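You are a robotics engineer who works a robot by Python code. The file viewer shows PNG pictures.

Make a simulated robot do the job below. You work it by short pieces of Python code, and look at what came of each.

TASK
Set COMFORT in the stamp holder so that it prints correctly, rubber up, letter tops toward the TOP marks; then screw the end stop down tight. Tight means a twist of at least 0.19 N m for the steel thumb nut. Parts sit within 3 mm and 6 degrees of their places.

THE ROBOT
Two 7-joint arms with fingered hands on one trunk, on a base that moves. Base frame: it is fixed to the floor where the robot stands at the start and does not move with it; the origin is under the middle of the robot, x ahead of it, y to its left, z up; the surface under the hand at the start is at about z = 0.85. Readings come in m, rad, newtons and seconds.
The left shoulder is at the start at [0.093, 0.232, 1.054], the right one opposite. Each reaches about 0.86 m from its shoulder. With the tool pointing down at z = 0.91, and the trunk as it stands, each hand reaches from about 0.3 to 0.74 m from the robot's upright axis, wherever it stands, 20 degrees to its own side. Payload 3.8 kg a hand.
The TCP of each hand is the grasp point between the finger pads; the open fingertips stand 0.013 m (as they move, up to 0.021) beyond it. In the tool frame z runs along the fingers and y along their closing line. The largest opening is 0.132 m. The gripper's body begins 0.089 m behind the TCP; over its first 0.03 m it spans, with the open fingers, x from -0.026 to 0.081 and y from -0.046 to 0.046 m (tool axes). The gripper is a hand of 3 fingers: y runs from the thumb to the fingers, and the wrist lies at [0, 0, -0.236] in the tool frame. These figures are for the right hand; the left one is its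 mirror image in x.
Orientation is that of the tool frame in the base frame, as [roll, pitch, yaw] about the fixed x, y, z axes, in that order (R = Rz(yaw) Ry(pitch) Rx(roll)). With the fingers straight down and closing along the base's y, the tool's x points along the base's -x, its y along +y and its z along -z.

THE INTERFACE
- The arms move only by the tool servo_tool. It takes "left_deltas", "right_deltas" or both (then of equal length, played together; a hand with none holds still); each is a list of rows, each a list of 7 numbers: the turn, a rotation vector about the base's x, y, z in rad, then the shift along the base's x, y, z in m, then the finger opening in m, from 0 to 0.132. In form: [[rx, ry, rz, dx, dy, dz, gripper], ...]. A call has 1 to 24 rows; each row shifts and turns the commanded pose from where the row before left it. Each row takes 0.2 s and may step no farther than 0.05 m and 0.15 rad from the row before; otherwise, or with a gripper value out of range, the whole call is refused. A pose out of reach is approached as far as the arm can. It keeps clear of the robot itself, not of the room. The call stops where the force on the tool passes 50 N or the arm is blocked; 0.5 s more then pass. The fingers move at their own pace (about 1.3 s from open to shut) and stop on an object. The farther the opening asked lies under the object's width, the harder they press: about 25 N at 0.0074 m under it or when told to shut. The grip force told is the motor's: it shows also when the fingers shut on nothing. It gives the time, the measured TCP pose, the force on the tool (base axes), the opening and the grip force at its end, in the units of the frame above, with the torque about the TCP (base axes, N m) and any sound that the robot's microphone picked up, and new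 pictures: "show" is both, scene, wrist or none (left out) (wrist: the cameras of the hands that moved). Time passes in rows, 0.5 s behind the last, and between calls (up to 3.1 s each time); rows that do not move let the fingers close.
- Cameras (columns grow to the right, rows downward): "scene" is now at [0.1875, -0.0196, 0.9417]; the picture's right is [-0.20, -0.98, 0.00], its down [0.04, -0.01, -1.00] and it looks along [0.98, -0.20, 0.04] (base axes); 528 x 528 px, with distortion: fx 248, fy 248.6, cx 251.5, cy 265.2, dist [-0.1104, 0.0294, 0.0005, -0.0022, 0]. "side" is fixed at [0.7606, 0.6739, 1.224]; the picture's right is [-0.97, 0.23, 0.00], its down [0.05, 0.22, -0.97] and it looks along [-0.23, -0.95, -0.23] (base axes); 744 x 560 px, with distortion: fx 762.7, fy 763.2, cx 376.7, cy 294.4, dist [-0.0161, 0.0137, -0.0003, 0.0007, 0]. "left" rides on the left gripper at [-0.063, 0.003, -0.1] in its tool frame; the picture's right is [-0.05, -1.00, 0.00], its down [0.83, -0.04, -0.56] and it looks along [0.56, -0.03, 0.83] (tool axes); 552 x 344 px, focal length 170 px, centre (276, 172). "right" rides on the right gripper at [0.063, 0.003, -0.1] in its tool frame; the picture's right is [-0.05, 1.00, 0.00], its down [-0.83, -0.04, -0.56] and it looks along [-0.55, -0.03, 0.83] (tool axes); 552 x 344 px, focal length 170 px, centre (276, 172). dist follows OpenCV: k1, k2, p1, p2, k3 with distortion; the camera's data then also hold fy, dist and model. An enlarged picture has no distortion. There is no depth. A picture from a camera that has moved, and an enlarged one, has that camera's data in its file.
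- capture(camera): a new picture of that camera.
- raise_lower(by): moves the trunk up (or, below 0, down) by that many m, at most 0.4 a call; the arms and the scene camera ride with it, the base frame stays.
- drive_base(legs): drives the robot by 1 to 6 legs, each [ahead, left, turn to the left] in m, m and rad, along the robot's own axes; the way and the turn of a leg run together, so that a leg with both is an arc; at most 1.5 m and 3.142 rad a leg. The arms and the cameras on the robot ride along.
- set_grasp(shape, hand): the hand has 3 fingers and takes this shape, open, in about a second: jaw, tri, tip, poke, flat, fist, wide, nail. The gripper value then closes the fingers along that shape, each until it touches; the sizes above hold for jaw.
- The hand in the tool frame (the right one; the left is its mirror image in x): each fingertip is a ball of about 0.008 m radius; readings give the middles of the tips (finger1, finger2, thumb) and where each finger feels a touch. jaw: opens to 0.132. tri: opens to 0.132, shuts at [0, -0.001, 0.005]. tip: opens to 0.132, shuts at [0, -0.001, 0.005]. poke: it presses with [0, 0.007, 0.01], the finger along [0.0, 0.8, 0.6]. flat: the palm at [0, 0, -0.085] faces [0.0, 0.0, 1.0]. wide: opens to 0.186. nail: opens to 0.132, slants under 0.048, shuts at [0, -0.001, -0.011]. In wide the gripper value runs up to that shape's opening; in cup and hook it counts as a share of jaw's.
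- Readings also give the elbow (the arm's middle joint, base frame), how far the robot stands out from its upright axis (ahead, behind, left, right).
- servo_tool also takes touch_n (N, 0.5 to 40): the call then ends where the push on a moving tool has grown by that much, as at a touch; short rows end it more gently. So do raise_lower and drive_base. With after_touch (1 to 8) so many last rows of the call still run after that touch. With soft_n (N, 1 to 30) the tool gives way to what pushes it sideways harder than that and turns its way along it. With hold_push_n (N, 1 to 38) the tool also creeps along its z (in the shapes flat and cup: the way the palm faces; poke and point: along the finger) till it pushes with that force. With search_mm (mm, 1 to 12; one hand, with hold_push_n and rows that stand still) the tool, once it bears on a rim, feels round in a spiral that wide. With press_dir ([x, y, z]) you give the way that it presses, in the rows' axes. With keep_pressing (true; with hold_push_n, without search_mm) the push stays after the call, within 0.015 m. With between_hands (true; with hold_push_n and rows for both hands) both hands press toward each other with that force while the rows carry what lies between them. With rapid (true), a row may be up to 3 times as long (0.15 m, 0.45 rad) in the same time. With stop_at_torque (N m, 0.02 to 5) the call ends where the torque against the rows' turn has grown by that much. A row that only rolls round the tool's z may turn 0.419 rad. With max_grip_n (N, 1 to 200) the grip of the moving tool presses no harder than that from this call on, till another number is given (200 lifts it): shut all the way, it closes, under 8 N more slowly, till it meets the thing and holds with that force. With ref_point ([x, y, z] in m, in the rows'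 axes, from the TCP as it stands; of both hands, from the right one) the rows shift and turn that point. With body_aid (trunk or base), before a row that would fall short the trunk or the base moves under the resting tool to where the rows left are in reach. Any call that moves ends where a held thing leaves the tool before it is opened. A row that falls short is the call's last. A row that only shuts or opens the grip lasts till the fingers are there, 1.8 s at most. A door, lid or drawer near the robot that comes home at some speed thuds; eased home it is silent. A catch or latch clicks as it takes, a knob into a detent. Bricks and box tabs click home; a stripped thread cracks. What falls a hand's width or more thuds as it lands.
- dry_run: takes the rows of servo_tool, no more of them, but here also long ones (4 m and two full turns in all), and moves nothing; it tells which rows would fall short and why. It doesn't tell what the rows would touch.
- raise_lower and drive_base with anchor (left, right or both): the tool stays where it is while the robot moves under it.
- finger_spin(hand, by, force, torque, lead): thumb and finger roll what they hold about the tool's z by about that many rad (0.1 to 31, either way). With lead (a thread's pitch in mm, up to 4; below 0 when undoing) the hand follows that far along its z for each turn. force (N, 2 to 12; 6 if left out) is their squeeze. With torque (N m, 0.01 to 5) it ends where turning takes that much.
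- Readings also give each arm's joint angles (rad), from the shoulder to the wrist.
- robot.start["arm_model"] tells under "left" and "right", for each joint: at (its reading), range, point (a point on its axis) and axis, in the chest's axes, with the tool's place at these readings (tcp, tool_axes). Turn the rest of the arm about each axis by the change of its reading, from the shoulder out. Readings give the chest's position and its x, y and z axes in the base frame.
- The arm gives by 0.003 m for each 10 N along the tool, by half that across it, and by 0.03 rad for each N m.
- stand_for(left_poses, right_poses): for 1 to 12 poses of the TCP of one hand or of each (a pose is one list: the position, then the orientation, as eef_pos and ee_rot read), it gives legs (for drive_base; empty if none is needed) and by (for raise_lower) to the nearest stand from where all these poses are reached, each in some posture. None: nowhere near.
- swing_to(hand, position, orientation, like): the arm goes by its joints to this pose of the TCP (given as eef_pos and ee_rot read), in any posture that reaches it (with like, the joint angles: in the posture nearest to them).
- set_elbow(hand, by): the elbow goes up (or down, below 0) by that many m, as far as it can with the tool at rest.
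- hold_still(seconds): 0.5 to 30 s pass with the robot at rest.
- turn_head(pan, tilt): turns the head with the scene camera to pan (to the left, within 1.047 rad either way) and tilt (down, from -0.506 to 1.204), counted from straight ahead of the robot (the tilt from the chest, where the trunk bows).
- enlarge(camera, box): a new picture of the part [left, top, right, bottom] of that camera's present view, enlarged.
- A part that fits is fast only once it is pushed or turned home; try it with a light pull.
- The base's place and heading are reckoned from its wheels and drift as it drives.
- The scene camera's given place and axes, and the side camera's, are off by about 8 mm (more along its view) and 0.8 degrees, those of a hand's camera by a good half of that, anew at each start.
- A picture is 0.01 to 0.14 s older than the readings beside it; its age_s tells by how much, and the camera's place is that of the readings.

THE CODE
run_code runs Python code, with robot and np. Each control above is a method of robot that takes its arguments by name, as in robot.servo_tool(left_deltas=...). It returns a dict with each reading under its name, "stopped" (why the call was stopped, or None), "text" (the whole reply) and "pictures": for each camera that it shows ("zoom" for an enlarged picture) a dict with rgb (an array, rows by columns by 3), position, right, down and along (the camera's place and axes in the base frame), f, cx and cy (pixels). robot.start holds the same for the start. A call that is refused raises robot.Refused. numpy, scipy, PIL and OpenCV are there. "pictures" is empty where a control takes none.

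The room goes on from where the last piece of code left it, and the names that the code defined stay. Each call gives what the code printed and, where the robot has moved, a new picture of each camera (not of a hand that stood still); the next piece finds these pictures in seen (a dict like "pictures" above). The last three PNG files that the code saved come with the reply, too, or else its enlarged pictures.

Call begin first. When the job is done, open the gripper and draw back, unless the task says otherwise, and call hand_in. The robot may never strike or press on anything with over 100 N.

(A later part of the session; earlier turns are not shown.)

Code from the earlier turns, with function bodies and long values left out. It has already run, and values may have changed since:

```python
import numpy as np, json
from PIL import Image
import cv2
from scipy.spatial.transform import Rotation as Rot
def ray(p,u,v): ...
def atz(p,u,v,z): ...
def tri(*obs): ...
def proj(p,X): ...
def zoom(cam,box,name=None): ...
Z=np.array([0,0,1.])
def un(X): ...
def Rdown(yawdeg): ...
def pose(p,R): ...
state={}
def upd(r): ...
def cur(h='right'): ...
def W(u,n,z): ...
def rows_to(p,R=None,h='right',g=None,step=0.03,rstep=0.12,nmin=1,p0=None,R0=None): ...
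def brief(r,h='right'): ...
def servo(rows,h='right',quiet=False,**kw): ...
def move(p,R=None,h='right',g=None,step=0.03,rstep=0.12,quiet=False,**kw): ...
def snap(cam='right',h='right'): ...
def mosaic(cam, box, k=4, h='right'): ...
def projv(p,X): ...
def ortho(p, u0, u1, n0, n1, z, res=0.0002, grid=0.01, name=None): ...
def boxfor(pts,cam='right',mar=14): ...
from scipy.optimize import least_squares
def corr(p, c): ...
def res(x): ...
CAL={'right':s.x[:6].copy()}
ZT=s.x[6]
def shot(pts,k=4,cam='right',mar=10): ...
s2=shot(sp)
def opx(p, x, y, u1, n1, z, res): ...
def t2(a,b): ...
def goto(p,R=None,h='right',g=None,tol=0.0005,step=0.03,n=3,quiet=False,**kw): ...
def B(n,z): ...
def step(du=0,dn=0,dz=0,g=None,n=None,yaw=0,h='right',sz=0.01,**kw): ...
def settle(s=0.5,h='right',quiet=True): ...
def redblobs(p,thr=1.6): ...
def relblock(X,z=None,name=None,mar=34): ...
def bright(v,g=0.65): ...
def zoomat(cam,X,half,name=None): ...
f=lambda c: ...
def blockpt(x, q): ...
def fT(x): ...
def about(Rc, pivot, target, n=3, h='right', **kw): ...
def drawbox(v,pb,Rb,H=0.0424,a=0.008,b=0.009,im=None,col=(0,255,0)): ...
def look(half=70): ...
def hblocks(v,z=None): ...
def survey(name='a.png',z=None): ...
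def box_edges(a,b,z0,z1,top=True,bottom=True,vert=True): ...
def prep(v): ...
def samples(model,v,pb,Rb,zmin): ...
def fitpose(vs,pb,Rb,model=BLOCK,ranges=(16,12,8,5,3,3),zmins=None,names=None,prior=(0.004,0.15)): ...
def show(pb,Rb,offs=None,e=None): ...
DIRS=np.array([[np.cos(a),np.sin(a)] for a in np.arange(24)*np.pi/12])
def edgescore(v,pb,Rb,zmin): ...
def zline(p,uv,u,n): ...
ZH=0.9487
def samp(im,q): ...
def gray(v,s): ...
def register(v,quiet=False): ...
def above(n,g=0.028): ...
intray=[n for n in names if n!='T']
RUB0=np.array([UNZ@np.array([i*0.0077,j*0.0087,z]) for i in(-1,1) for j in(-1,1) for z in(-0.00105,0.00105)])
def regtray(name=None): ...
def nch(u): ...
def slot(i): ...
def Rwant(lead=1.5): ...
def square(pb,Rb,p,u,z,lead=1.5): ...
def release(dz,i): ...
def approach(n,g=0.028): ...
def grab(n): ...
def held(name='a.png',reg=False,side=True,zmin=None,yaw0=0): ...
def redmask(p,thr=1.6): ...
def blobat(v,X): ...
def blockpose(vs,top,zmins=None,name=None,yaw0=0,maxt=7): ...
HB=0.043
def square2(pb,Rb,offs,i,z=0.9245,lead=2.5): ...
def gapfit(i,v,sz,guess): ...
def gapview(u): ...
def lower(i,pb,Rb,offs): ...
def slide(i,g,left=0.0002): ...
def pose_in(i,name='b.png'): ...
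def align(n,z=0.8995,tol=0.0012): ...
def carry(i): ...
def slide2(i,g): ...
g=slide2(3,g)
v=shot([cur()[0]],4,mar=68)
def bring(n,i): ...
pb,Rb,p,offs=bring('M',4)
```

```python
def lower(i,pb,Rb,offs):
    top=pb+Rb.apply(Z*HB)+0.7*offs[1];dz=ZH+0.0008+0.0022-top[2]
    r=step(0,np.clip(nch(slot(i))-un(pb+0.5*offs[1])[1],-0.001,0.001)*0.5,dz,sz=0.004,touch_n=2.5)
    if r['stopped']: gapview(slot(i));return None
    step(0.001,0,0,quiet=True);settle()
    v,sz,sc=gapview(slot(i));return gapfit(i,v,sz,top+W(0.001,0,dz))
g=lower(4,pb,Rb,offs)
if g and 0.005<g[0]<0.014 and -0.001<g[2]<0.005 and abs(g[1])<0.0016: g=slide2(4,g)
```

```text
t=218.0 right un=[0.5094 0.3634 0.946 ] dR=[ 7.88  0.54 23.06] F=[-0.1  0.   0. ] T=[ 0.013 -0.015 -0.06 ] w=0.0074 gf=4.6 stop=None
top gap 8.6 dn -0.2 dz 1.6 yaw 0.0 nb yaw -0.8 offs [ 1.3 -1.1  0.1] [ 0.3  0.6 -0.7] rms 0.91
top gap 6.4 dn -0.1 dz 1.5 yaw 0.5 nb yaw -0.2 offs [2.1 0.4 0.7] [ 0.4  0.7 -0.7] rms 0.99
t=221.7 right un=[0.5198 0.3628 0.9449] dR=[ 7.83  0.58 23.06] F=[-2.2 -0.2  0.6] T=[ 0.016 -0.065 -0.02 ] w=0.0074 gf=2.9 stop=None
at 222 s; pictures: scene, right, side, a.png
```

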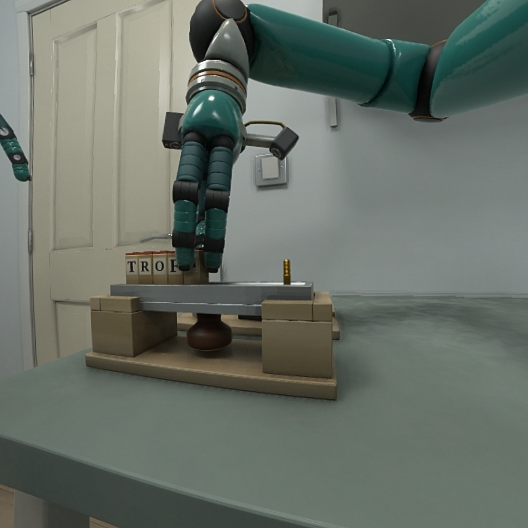

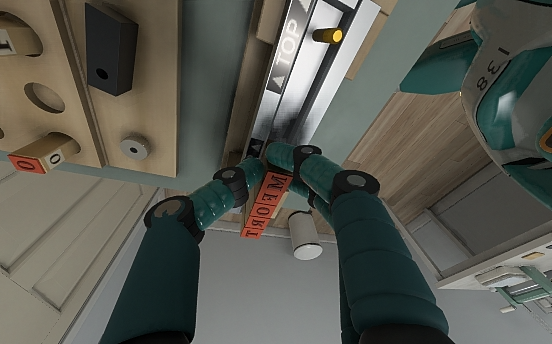

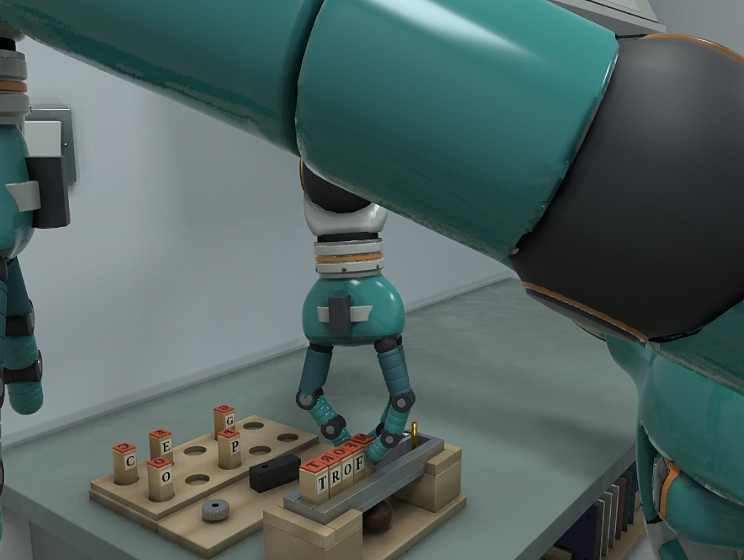

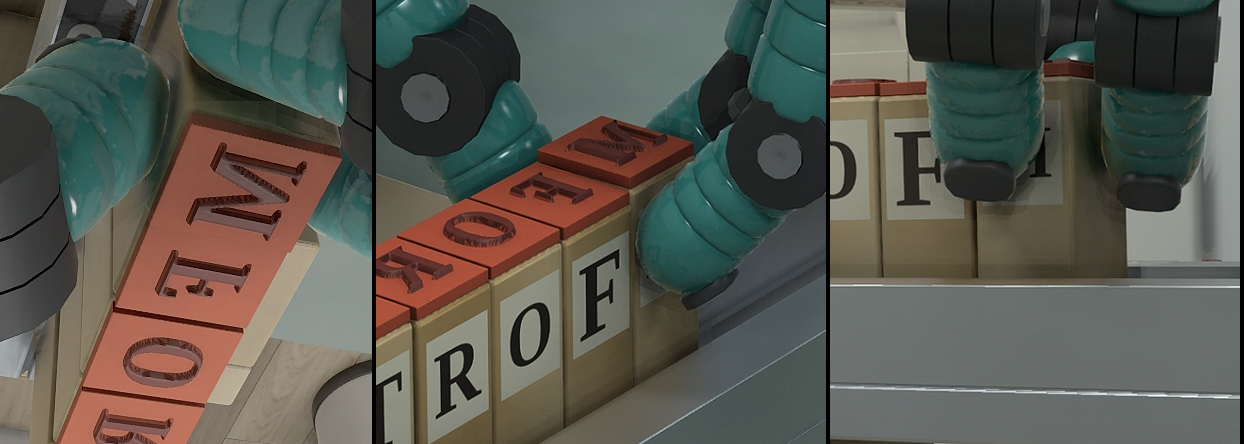

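```python
step(-0.0006,0,0);settle(quiet=False)
v=release(0.0014,4)
```

```text
t=222.9 right un=[0.5201 0.3625 0.9452] dR=[ 7.76  0.49 23.05] F=[-1.7  0.6 -0.2] T=[-0.002 -0.028  0.01 ] w=0.0067 gf=3.7 stop=None
t=223.5 right un=[0.5201 0.3626 0.9451] dR=[ 7.76  0.49 23.05] F=[-1.3  0.  -0.5] T=[-0.013  0.015  0.02 ] w=0.007 gf=3.7 stop=None
register [-1.6 -0.9  0.5] 0.91 7140
at 230 s; pictures: scene, right, side, a.png
```

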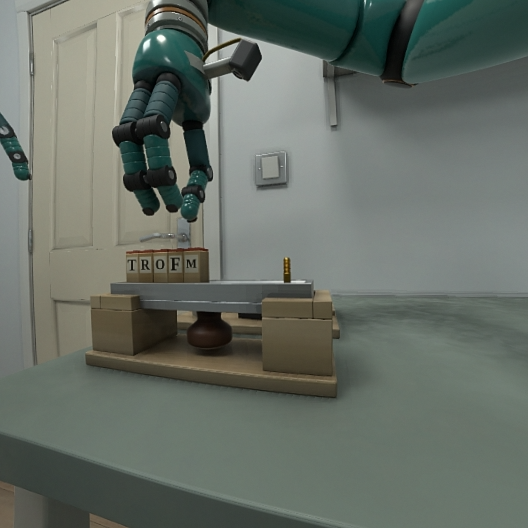

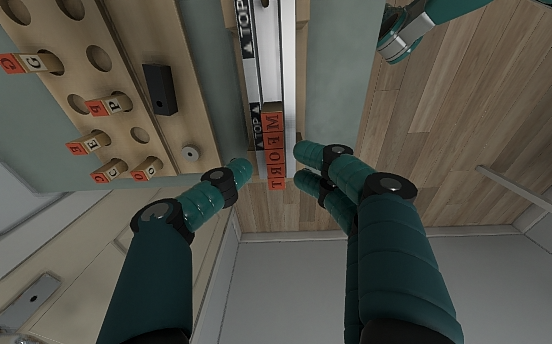

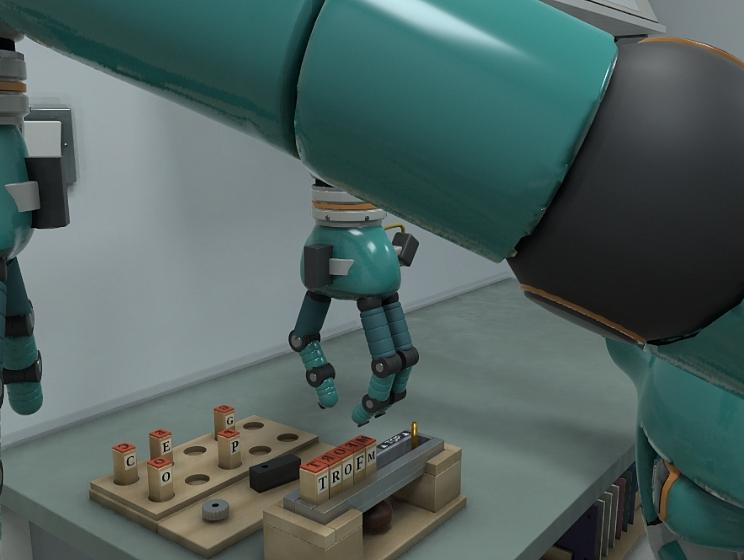

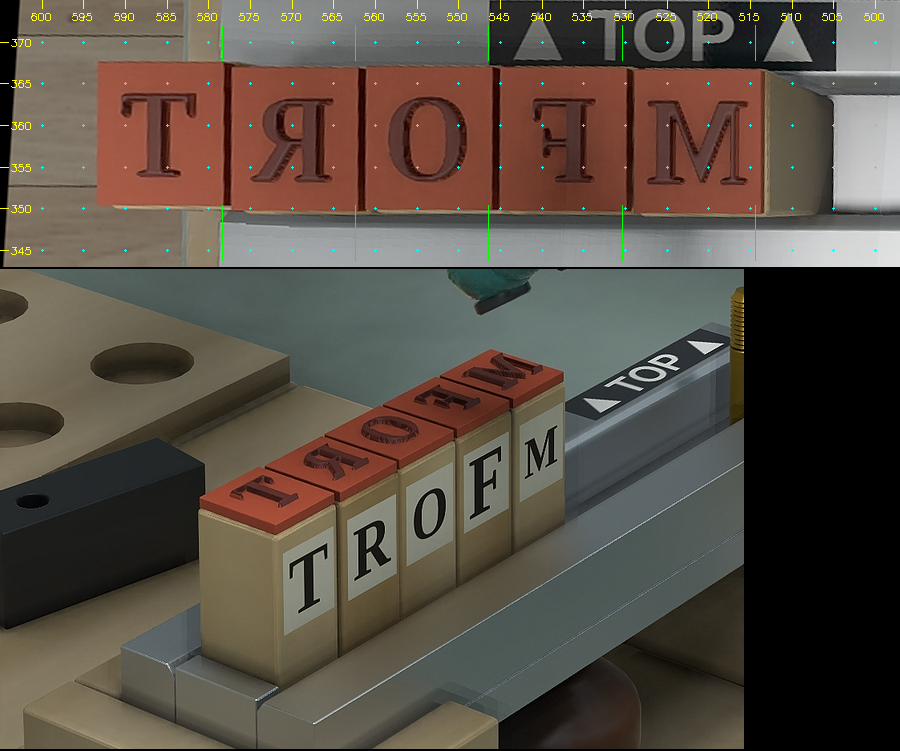

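```python
if approach('O1'):
    pb,Rb,p,offs=bring('O1',5)
```

```text
true tcp [593.1 550.2 924.3] offset [-0.4  0.8 -0.1] ['C', 'E', 'O1'] 1.0 1.53
true tcp [591.8 554.  902.5] offset [-3.5  3.1  3.6] ['O1'] 0.69 0.13
true tcp [591.9 549.5 900. ] offset [-3.3  2.5  3.3] ['O1'] 0.6 0.09
true tcp [594.6 550.3 900.5] offset [-3.4  2.   4. ] ['O1'] 0.61 0.1
true tcp [593.6 549.4 900.3] offset [-4.   1.9  3.6] ['O1'] 0.66 0.12
t=239.4 right un=[0.5976 0.5475 0.8966] dR=[ 5.65  1.56 20.54] F=[ 0.5 -1.3  0.5] T=[-0.006  0.008  0.   ] w=0.0092 gf=0.8 stop=None
[[0.0127, 0.009, 0.0066], [-0.0123, 0.0159, 0.0056], [0.0002, -0.0158, 0.0035]] [[0.0049, 0.0067, 0.0052], [-0.0094, 0.0086, 0.0038], [-0.003, -0.0084, 0.005]]
[[0.012, 0.0069, 0.0054], [-0.0122, 0.015, 0.0055], [0.0, -0.0151, 0.0036]] [[0.0053, 0.0041, 0.0056], [-0.0088, 0.0084, 0.0047], [-0.0027, -0.0079, 0.0039]]
bottom [495.  356.4 930.3] top [493.9 357.2 973.3] rot(U,N,Z) [1.  1.5 0.7] [array([-1.8,  1.3,  1.7])] 1.7
tcp [489.7 362.5 966.7]
bottom [500.5 359.  924. ] top [498.2 359.2 967. ] rot(U,N,Z) [0.4 3.1 0.6] [array([-2.8, -0.2,  1.3])] 1.59
tcp [491.7 363.2 960.6]
at 248 s; pictures: scene, right, side, a.png
```

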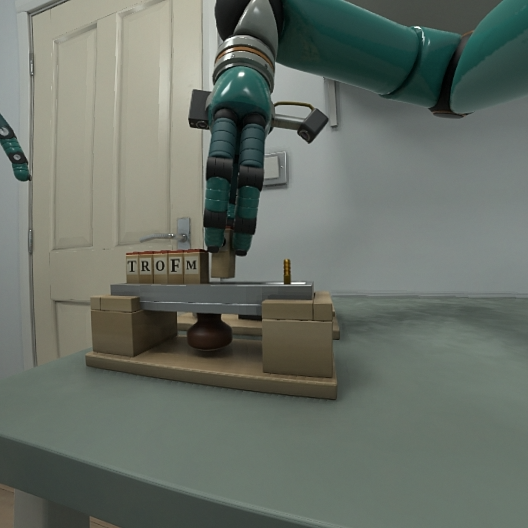

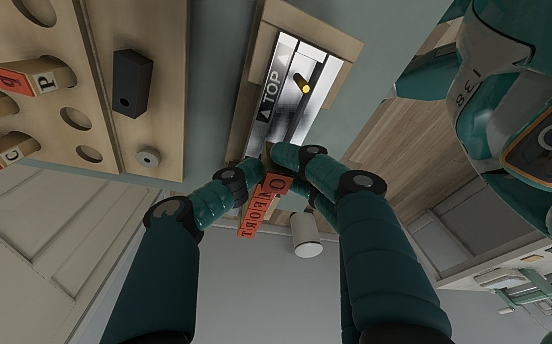

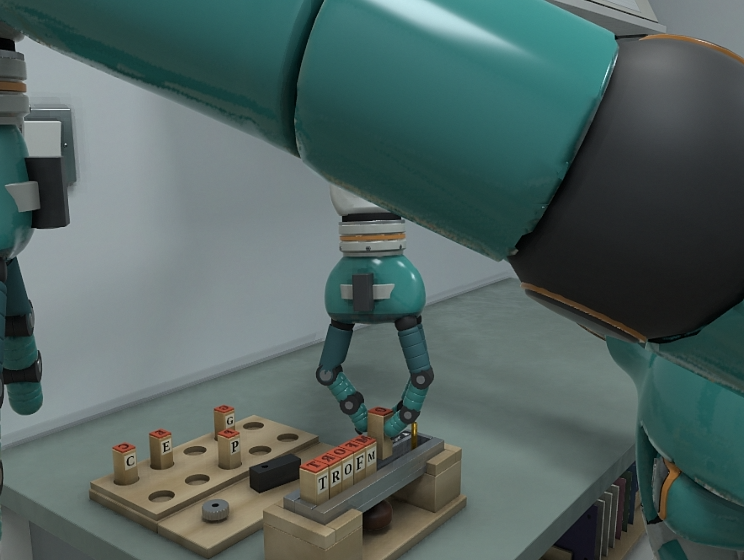

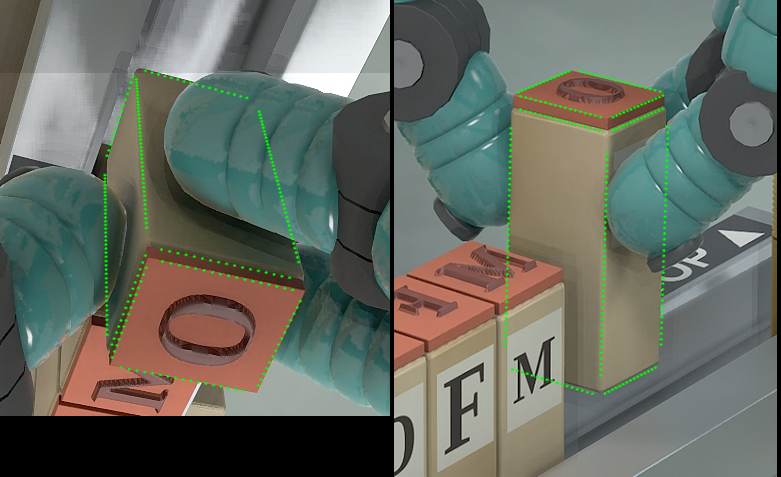

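```python
def slide2(i,g,left=0.0005):
    gap,dn,dz=g
    up=max(0,0.0015-dz)*0.7
    if up>0.0002: step(0.001,0,up,quiet=True);gap-=0.001
    step(gap-0.0048,-0.4*dn,0,sz=0.002,touch_n=2.5,quiet=True);settle()
    v,sz,sc=gapview(slot(i));g=gapfit(i,v,sz,W(slot(i)-0.0065,nch(slot(i)),ZH+0.0015))
    if g is None or not 0.001<g[0]<0.009: return
    step(g[0]-left,0,0,sz=0.0015,touch_n=2.5);settle();gapview(slot(i));return g
g=lower(5,pb,Rb,offs)
if g and 0.005<g[0]<0.014 and -0.001<g[2]<0.005 and abs(g[1])<0.0016: g=slide2(5,g)
```

```text
t=248.9 right un=[0.4949 0.3633 0.9428] dR=[ 7.51 -0.95 22.85] F=[ 0.2 -0.4  0.1] T=[ 0.019 -0.023  0.   ] w=0.0097 gf=3.6 stop=None
top gap 9.4 dn 1.5 dz 2.6 yaw 1.6 nb yaw -0.4 offs [1.7 0.4 1.1] [ 0.2  0.4 -0.8] rms 0.98
top gap 5.4 dn 1.2 dz 2.5 yaw 1.1 nb yaw -1.2 offs [ 1.8 -0.4  0.1] [ 0.2  0.4 -0.7] rms 0.97
t=252.6 right un=[0.5042 0.3633 0.9434] dR=[ 7.46 -0.84 22.73] F=[-0.3 -0.7 -0.1] T=[ 0.006 -0.008  0.   ] w=0.0097 gf=3.7 stop=None
at 253 s; pictures: scene, right, side, a.png
```

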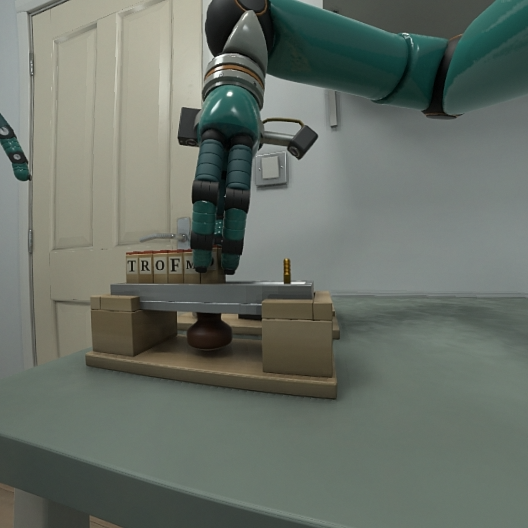

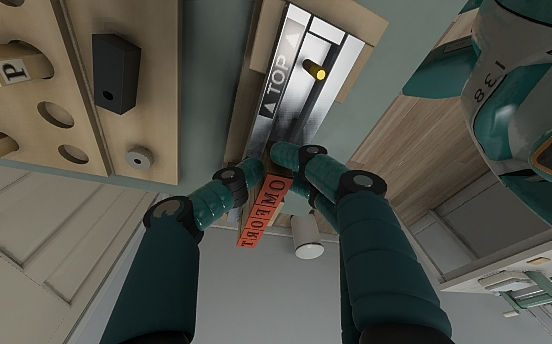

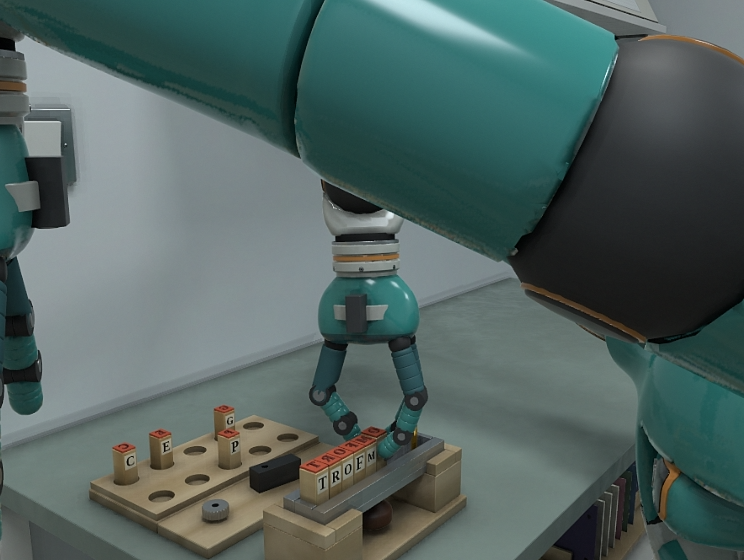

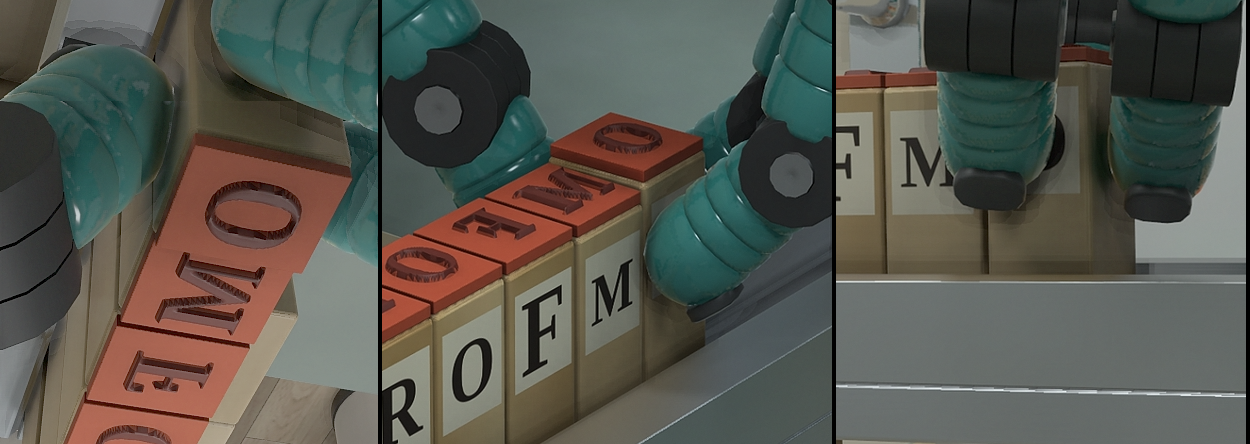

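```python
step(0.0005,0,0,quiet=True)
v=release(0.0022,5)
```

```text
register [-0.4 -0.2  0.5] 0.91 7521
at 260 s; pictures: scene, right, side, a.png
```

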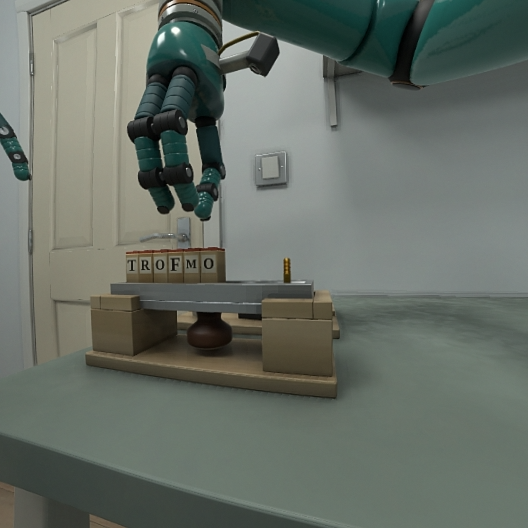

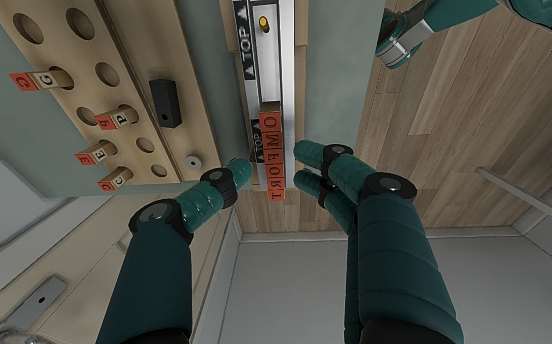

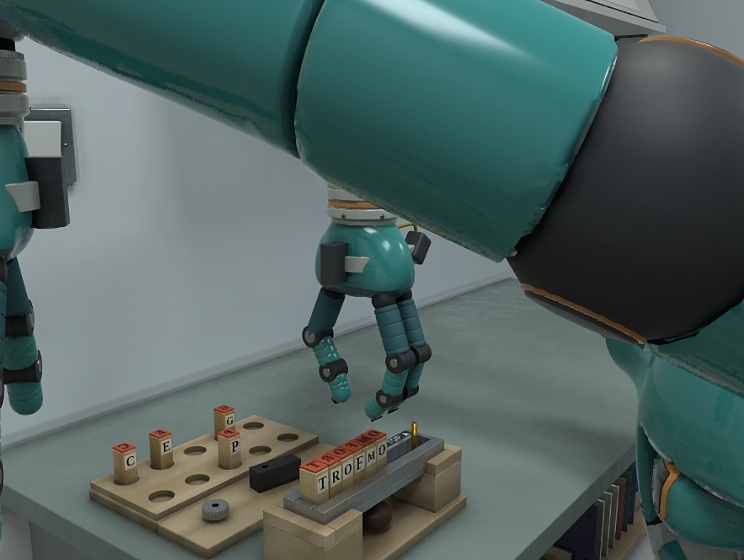

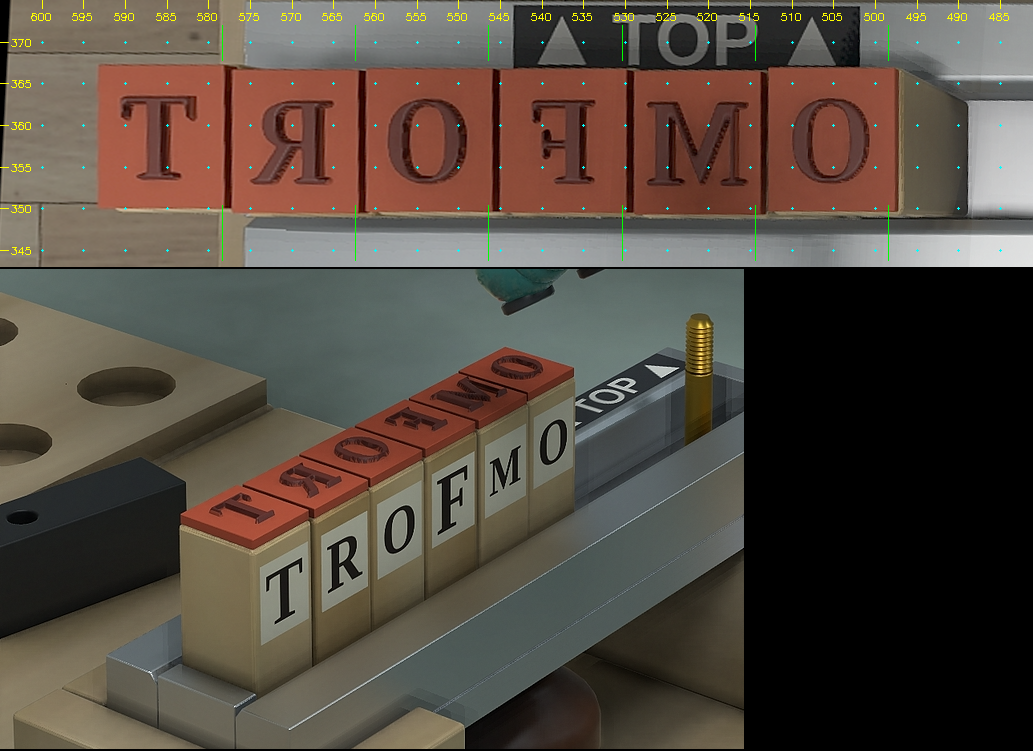

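```python
def regtray(name=None):
    v=shot([B(n,ZT) for n in intray],4,mar=22);bs=redblobs(v);data=[]
    for n in intray:
        q=proj(v,B(n,ZT));b=min(bs,key=lambda b:np.hypot(b[0]-q[0],b[1]-q[1]))
        ar=cv2.contourArea(cv2.convexHull(projv(v,B(n,ZT)+RUB0).astype(np.float32)))
        if np.hypot(b[0]-q[0],b[1]-q[1])<35 and 0.86<b[2]/ar<1.15: data.append((n,(b[3]@DIRS.T).max(0)+0.3))
    def f(x):
        w=dict(v);w['position']=v['position']+x[:3];Rz=Rot.from_rotvec(x[3:6])
        for k in('right','down','along'): w[k]=Rz.apply(v[k])
        e=np.concatenate([(projv(w,B(n,ZT)+RUB0)@DIRS.T).max(0)-h-x[6] for n,h in data])
        return np.r_[np.sign(e)*np.sqrt(np.log1p(e*e)),x[:3]/0.0008,x[3:6]/0.001,(x[6]-1.65)/0.15]
    s=least_squares(f,np.zeros(7),x_scale=[1e-4]*3+[1e-3]*3+[0.1])
    p=cur()[0];pt=v['position']+s.x[:3]+Rot.from_rotvec(s.x[3:6]).apply(p-v['position'])
    print('true tcp',(un(pt)*1000).round(1),'offset',(un(pt-p)*1000).round(1),[n for n,h in data],round(np.sqrt(np.mean(s.fun**2)),2),round(s.x[6],2))
    return pt
if approach('C'):
    pb,Rb,p,offs=bring('C',6)
```

```text
true tcp [593.9 606.3 922.9] offset [-0.2  0.7 -0.1] ['C', 'E'] 0.72 1.81
true tcp [592.9 605.3 900.1] offset [-1.1 -0.1  0.3] ['C', 'E'] 0.77 1.85
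true tcp [594.7 606.2 899.4] offset [-0.5  1.3  0.1] ['C', 'E'] 0.79 1.81
true tcp [594.3 607.4 900.4] offset [-0.5  1.6  0.6] ['C', 'E'] 0.8 1.85
true tcp [593.8 605.5 899.4] offset [-0.1  1.  -0.4] ['C', 'E'] 0.75 1.84
t=270.0 right un=[0.594  0.6044 0.8997] dR=[ 5.54  1.88 20.54] F=[ 0.1 -0.  -1.2] T=[-0.014  0.001 -0.01 ] w=0.0088 gf=5.1 stop=None
[[0.012, 0.0047, 0.0039], [-0.0122, 0.0145, 0.0058], [0.0001, -0.0148, 0.0045]] [None, [-0.0091, 0.0086, 0.0049], [-0.0028, -0.0076, 0.0048]]
[[0.012, 0.0047, 0.0039], [-0.0122, 0.0145, 0.0058], [0.0001, -0.0148, 0.0045]] [None, [-0.0086, 0.009, 0.0047], [-0.0028, -0.0073, 0.0052]]
bottom [479.5 360.4 930.4] top [478.8 360.  973.4] rot(U,N,Z) [-0.5  1.  -0.1] [array([-1.8, -0.4, -1.4])] 1.49
tcp [474.5 363.1 967.7]
bottom [484.  359.1 924.6] top [482.1 359.4 967.5] rot(U,N,Z) [ 0.4  2.5 -0.4] [array([-2.1, -0.9, -1.3])] 1.53
tcp [476.8 361.5 962. ]
at 278 s; pictures: scene, right, side, a.png
```

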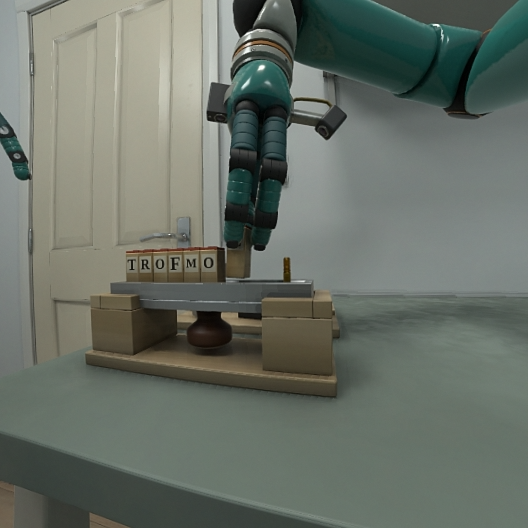

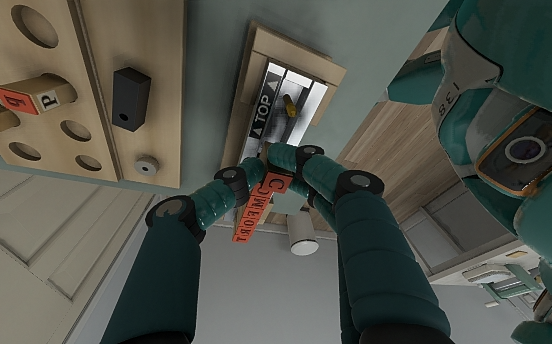

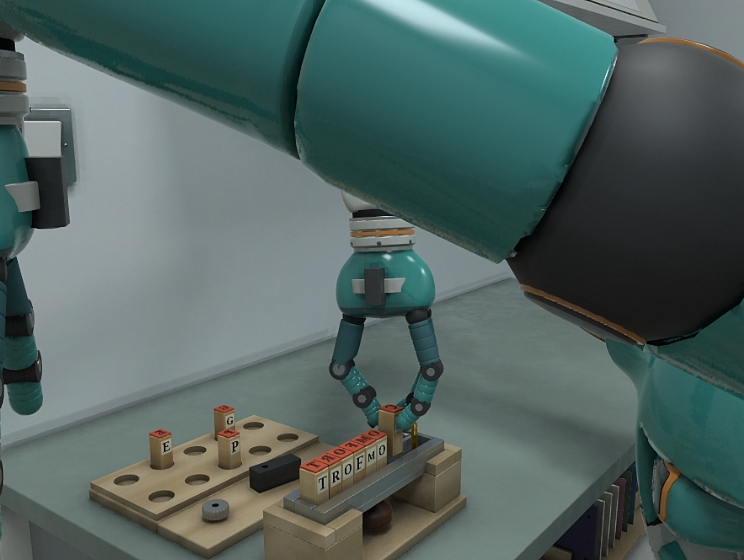

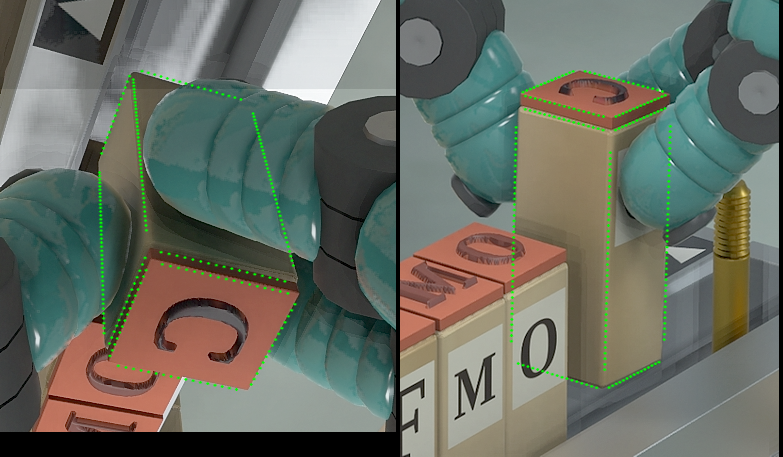

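```python
g=lower(6,pb,Rb,offs)
if g and 0.005<g[0]<0.014 and -0.001<g[2]<0.005 and abs(g[1])<0.0016: g=slide2(6,g,left=0.0003)
```

```text
t=279.3 right un=[0.4758 0.3632 0.9468] dR=[ 8.53 -0.84 23.36] F=[ 0.3  0.4 -0.1] T=[-0.002 -0.028  0.03 ] w=0.0063 gf=5.1 stop=None
top gap 9.3 dn -0.6 dz 2.2 yaw 0.1 nb yaw -1.1 offs [ 1.5 -0.3  0.6] [ 0.4  0.8 -0.6] rms 0.94
top gap 4.7 dn -0.7 dz 1.7 yaw -0.2 nb yaw -1.0 offs [ 1.4 -0.7  0.4] [ 0.3  0.8 -0.6] rms 0.91
t=282.6 right un=[0.4861 0.3627 0.946 ] dR=[ 8.6  -0.76 23.31] F=[-0.4  1.2  0. ] T=[ 0.012 -0.029  0.01 ] w=0.0062 gf=4.5 stop=None
at 283 s; pictures: scene, right, side, a.png
```

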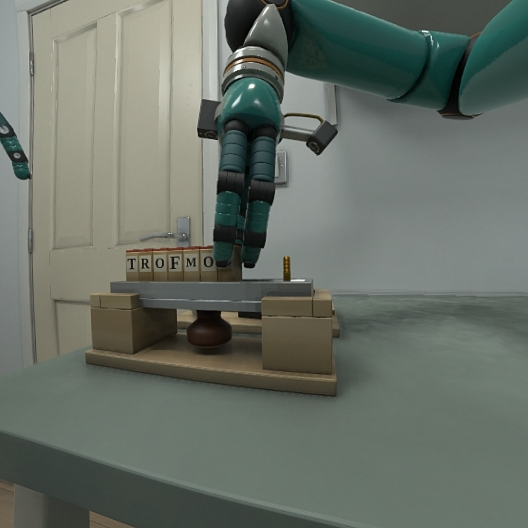

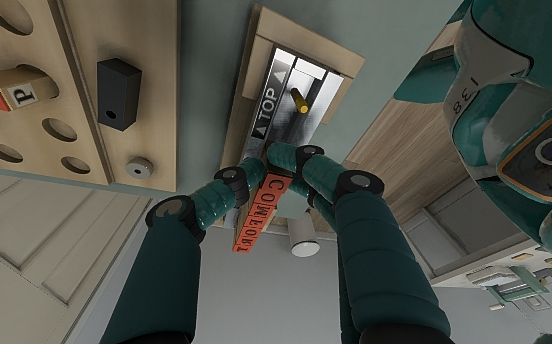

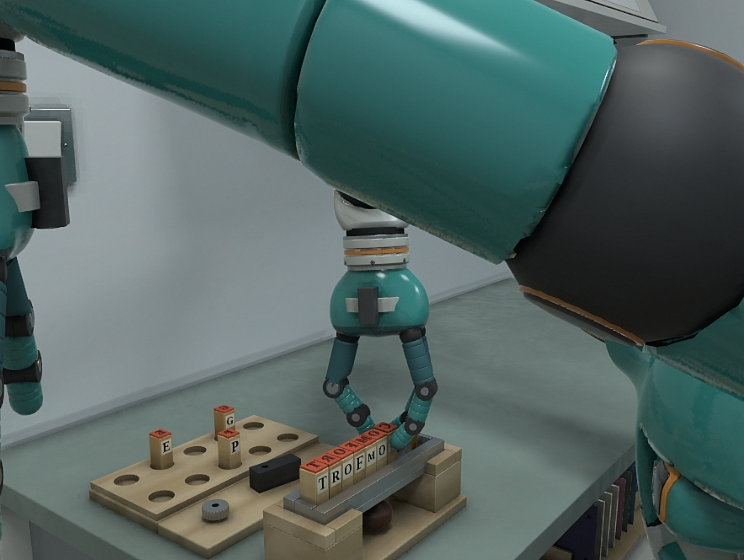

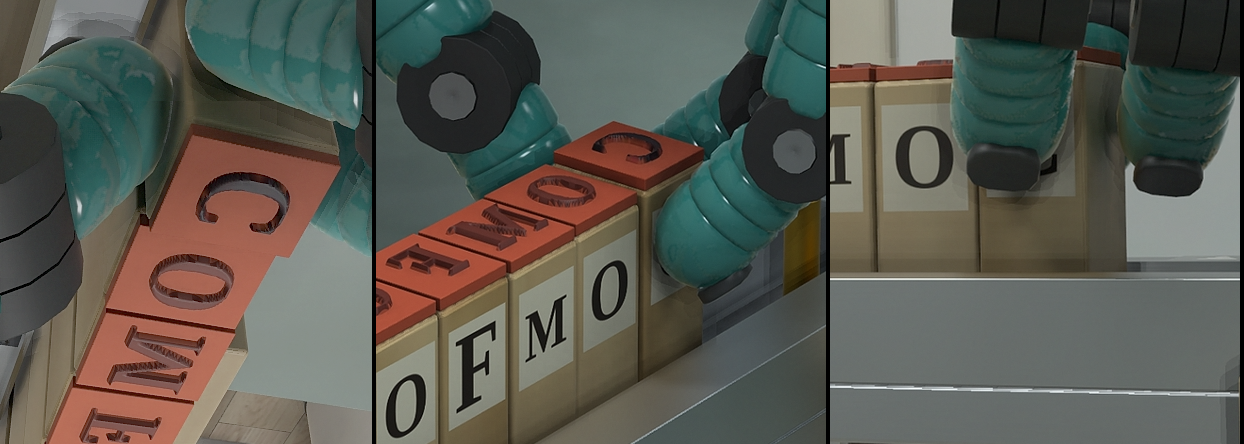

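```python
step(0.0003,0,0,quiet=True)
v=release(0.0015,6)
ortho(v,0.415,0.50,0.335,0.385,0.906,0.0001,grid=0.005,name='b.png');print(un(v['position']))
```

```text
register [-0.1  0.9 -0.5] 0.9 7573
[0.4453 0.3518 1.09  ]
at 289 s; pictures: scene, right, side, a.png, b.png
```

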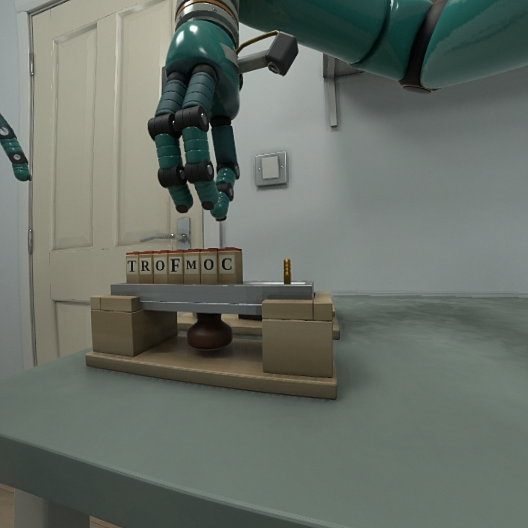

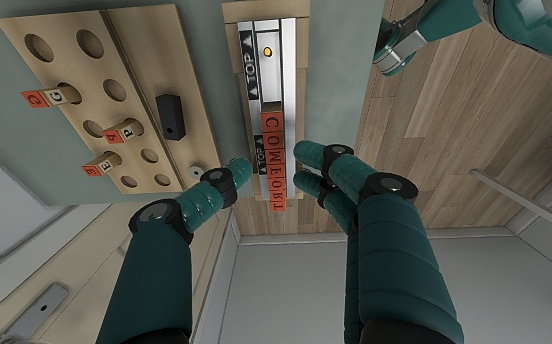

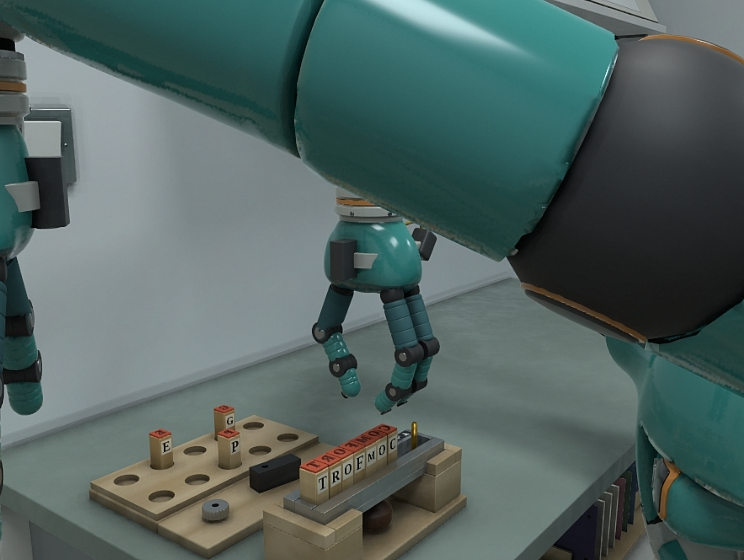

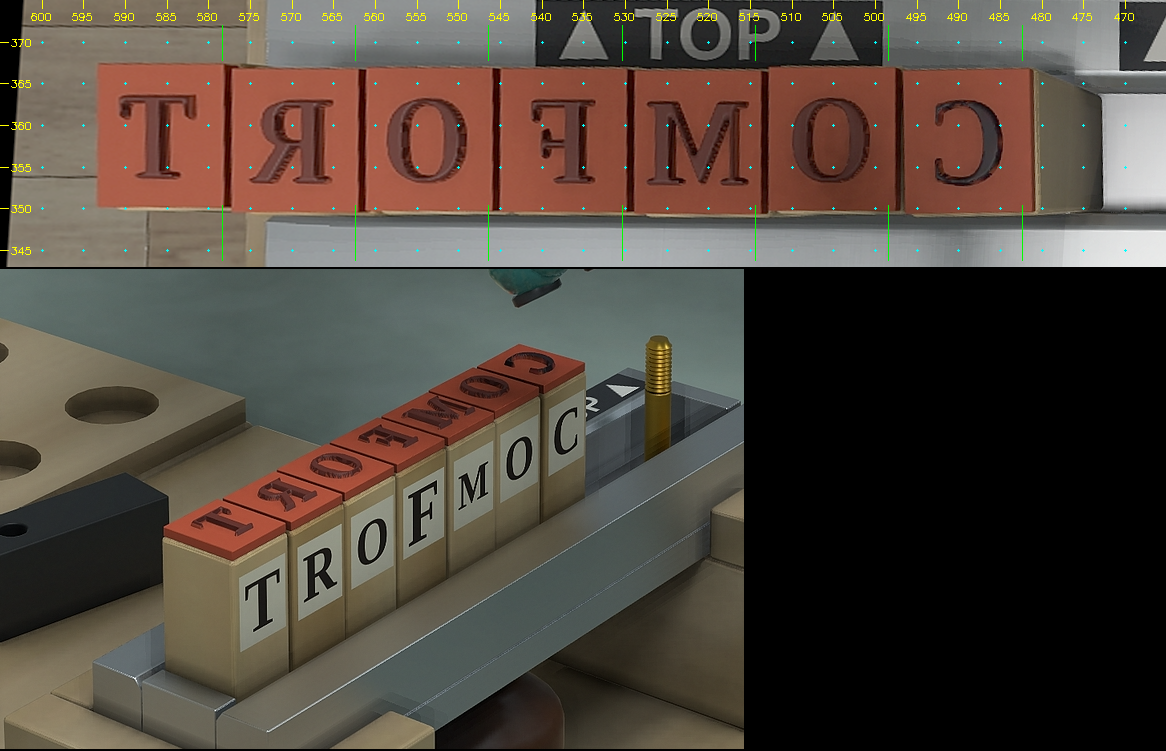

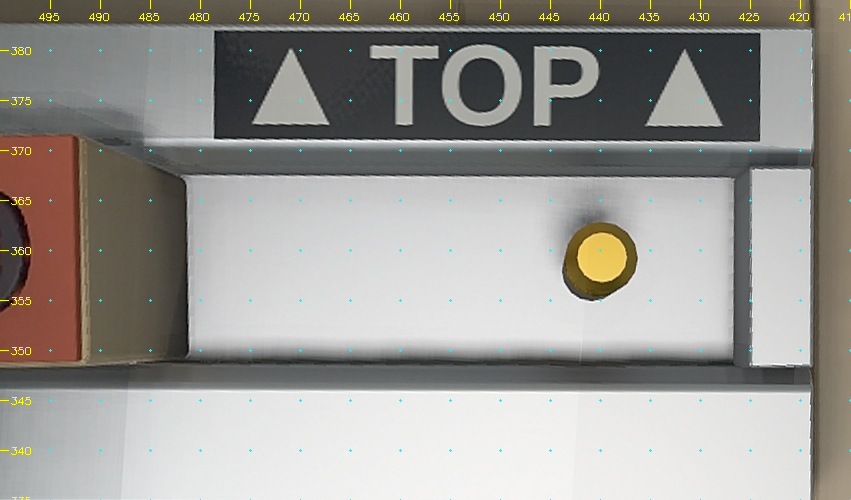

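```python
o=opx(s2,604,539,0.62,0.56,0.88,0.00015);print(zline(s2,o[1:],0.5275,0.4846))
o=opx(s2,906,604,0.62,0.56,0.88,0.00015);print(zline(s2,o[1:],0.4773,0.4739))
szs=corr(zoomat('side',W(0.441,0.358,0.93),62,'a.png'),CAL['side'])
szt=corr(zoomat('side',W(0.545,0.487,0.872),62,'b.png'),CAL['side'])
zoomat('scene',W(0.45,0.358,0.93),44,'c.png')
SC=W(0.5007,0.4879,0.883);SY=40-12.1
rows=rows_to(SC+Z*0.1,Rdown(SY))
r1=[list(np.r_[np.sum(np.array(rows)[:,:6],0),0.028])]
rows=r1+[[0,0,0,0,0,-0.1,0.028],[0,0,0,0,0,0.1,0.028]]+[[0,0,-np.radians(168/4),0,0,0,0.028]]*4+[[0,0,0,*(W(0.4536,0.358,0.983)-SC-Z*0.1),0.028],[0,0,0,0,0,-0.055,0.028]]
print(robot.dry_run(right_deltas=[list(map(float,x)) for x in rows])['text']);print(state['right_joint angles'])
```

```text
[0.5277 0.4847 0.8622]
[0.4775 0.4741 0.8613]
every row is in reach
right fingertips at the last pose, as now bent (base frame): [[0.602, 0.008, 0.924], [0.583, -0.008, 0.923], [0.564, 0.034, 0.925]]
[2.653, 1.342, -1.573, 2.154, 2.168, -1.559, -0.927]
at 289 s; pictures: scene, side, a.png, b.png, c.png
```

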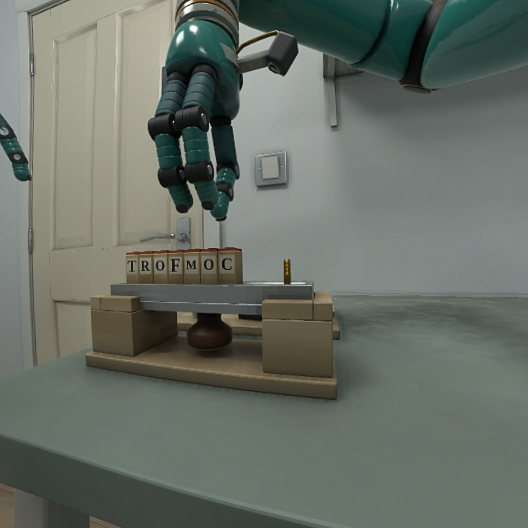

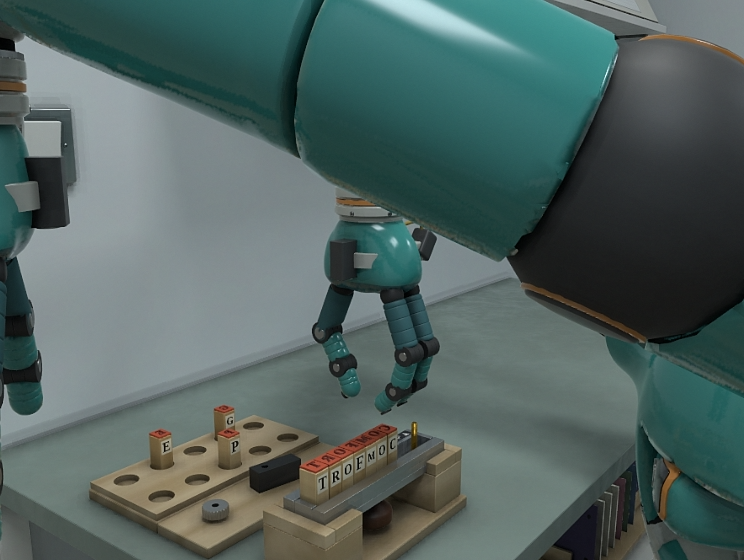

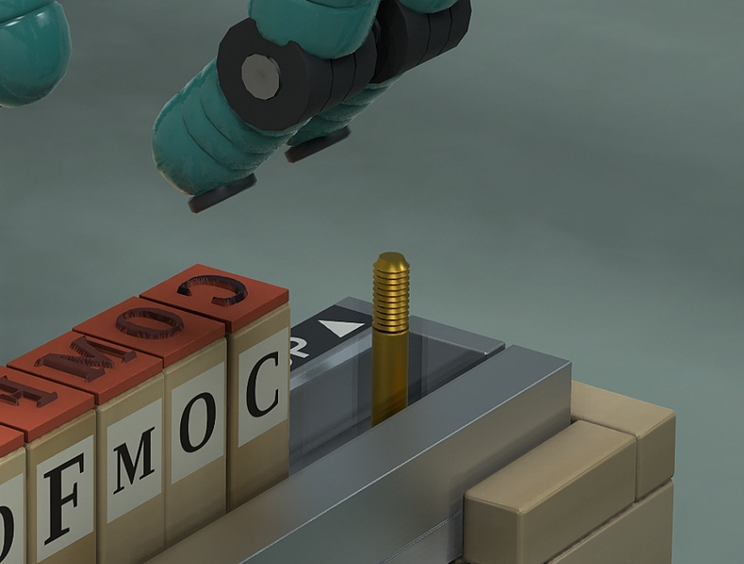

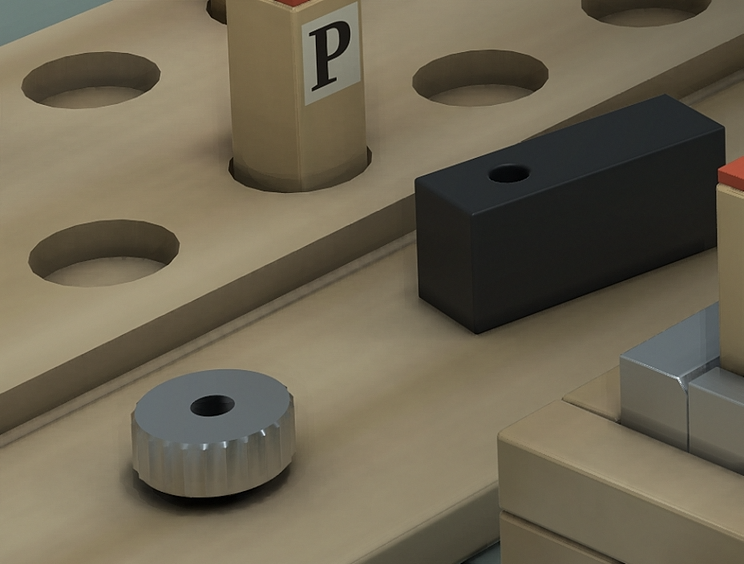

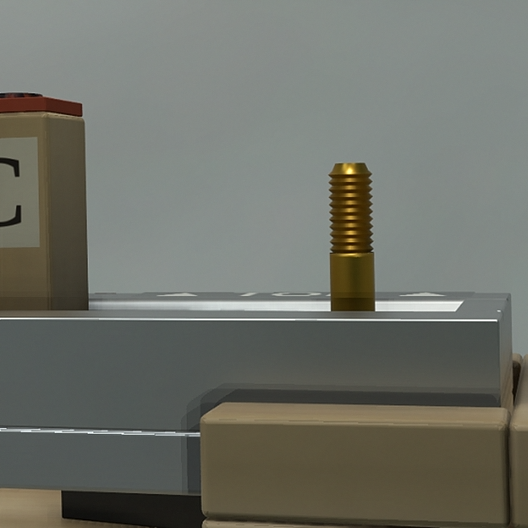

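```python
move(SC+Z*0.112,Rdown(SY),g=0.028,quiet=True)
move(SC+Z*0.035,Rdown(SY),step=0.02);settle()
p,R=cur();e=SC-p
servo([[0,0,0,0.5*e[0],0.5*e[1],0,0.028]],quiet=True)
r=step(0,0,0.8835-p[2],sz=0.005,touch_n=3);settle(quiet=False)
v=shot([SC],4,mar=60);im=bright(v)
p,R=cur()
for t in [(0,0,0.0),(0.0257,0,0),(-0.0257,0,0),(0,0.0088,0),(0,-0.0088,0)]:
    X=p+R.apply(t);X[2]=0.883;q=proj(v,X);cv2.circle(im,(int(q[0]),int(q[1])),3,(0,255,0),-1)
Image.fromarray(im).save('a.png');zoomat('side',SC,62,'b.png');
```

```text
t=291.8 right un=[0.5019 0.489  0.9185] dR=[ -0.09   0.08 -11.89] F=[1.  0.7 0.5] T=[ 0.022  0.005 -0.01 ] w=0.0274 gf=0.1 stop=None
t=294.8 right un=[0.4992 0.4878 0.8842] dR=[  0.03   0.02 -11.89] F=[ 0.8  0.4 -0.5] T=[ 0.019 -0.023  0.   ] w=0.0274 gf=0.1 stop=None
t=295.3 right un=[0.499  0.4878 0.8844] dR=[  0.09  -0.08 -11.89] F=[ 0.2  0.3 -0.4] T=[0.022 0.005 0.02 ] w=0.0274 gf=0.1 stop=None
at 295 s; pictures: scene, right, side, a.png, b.png
```

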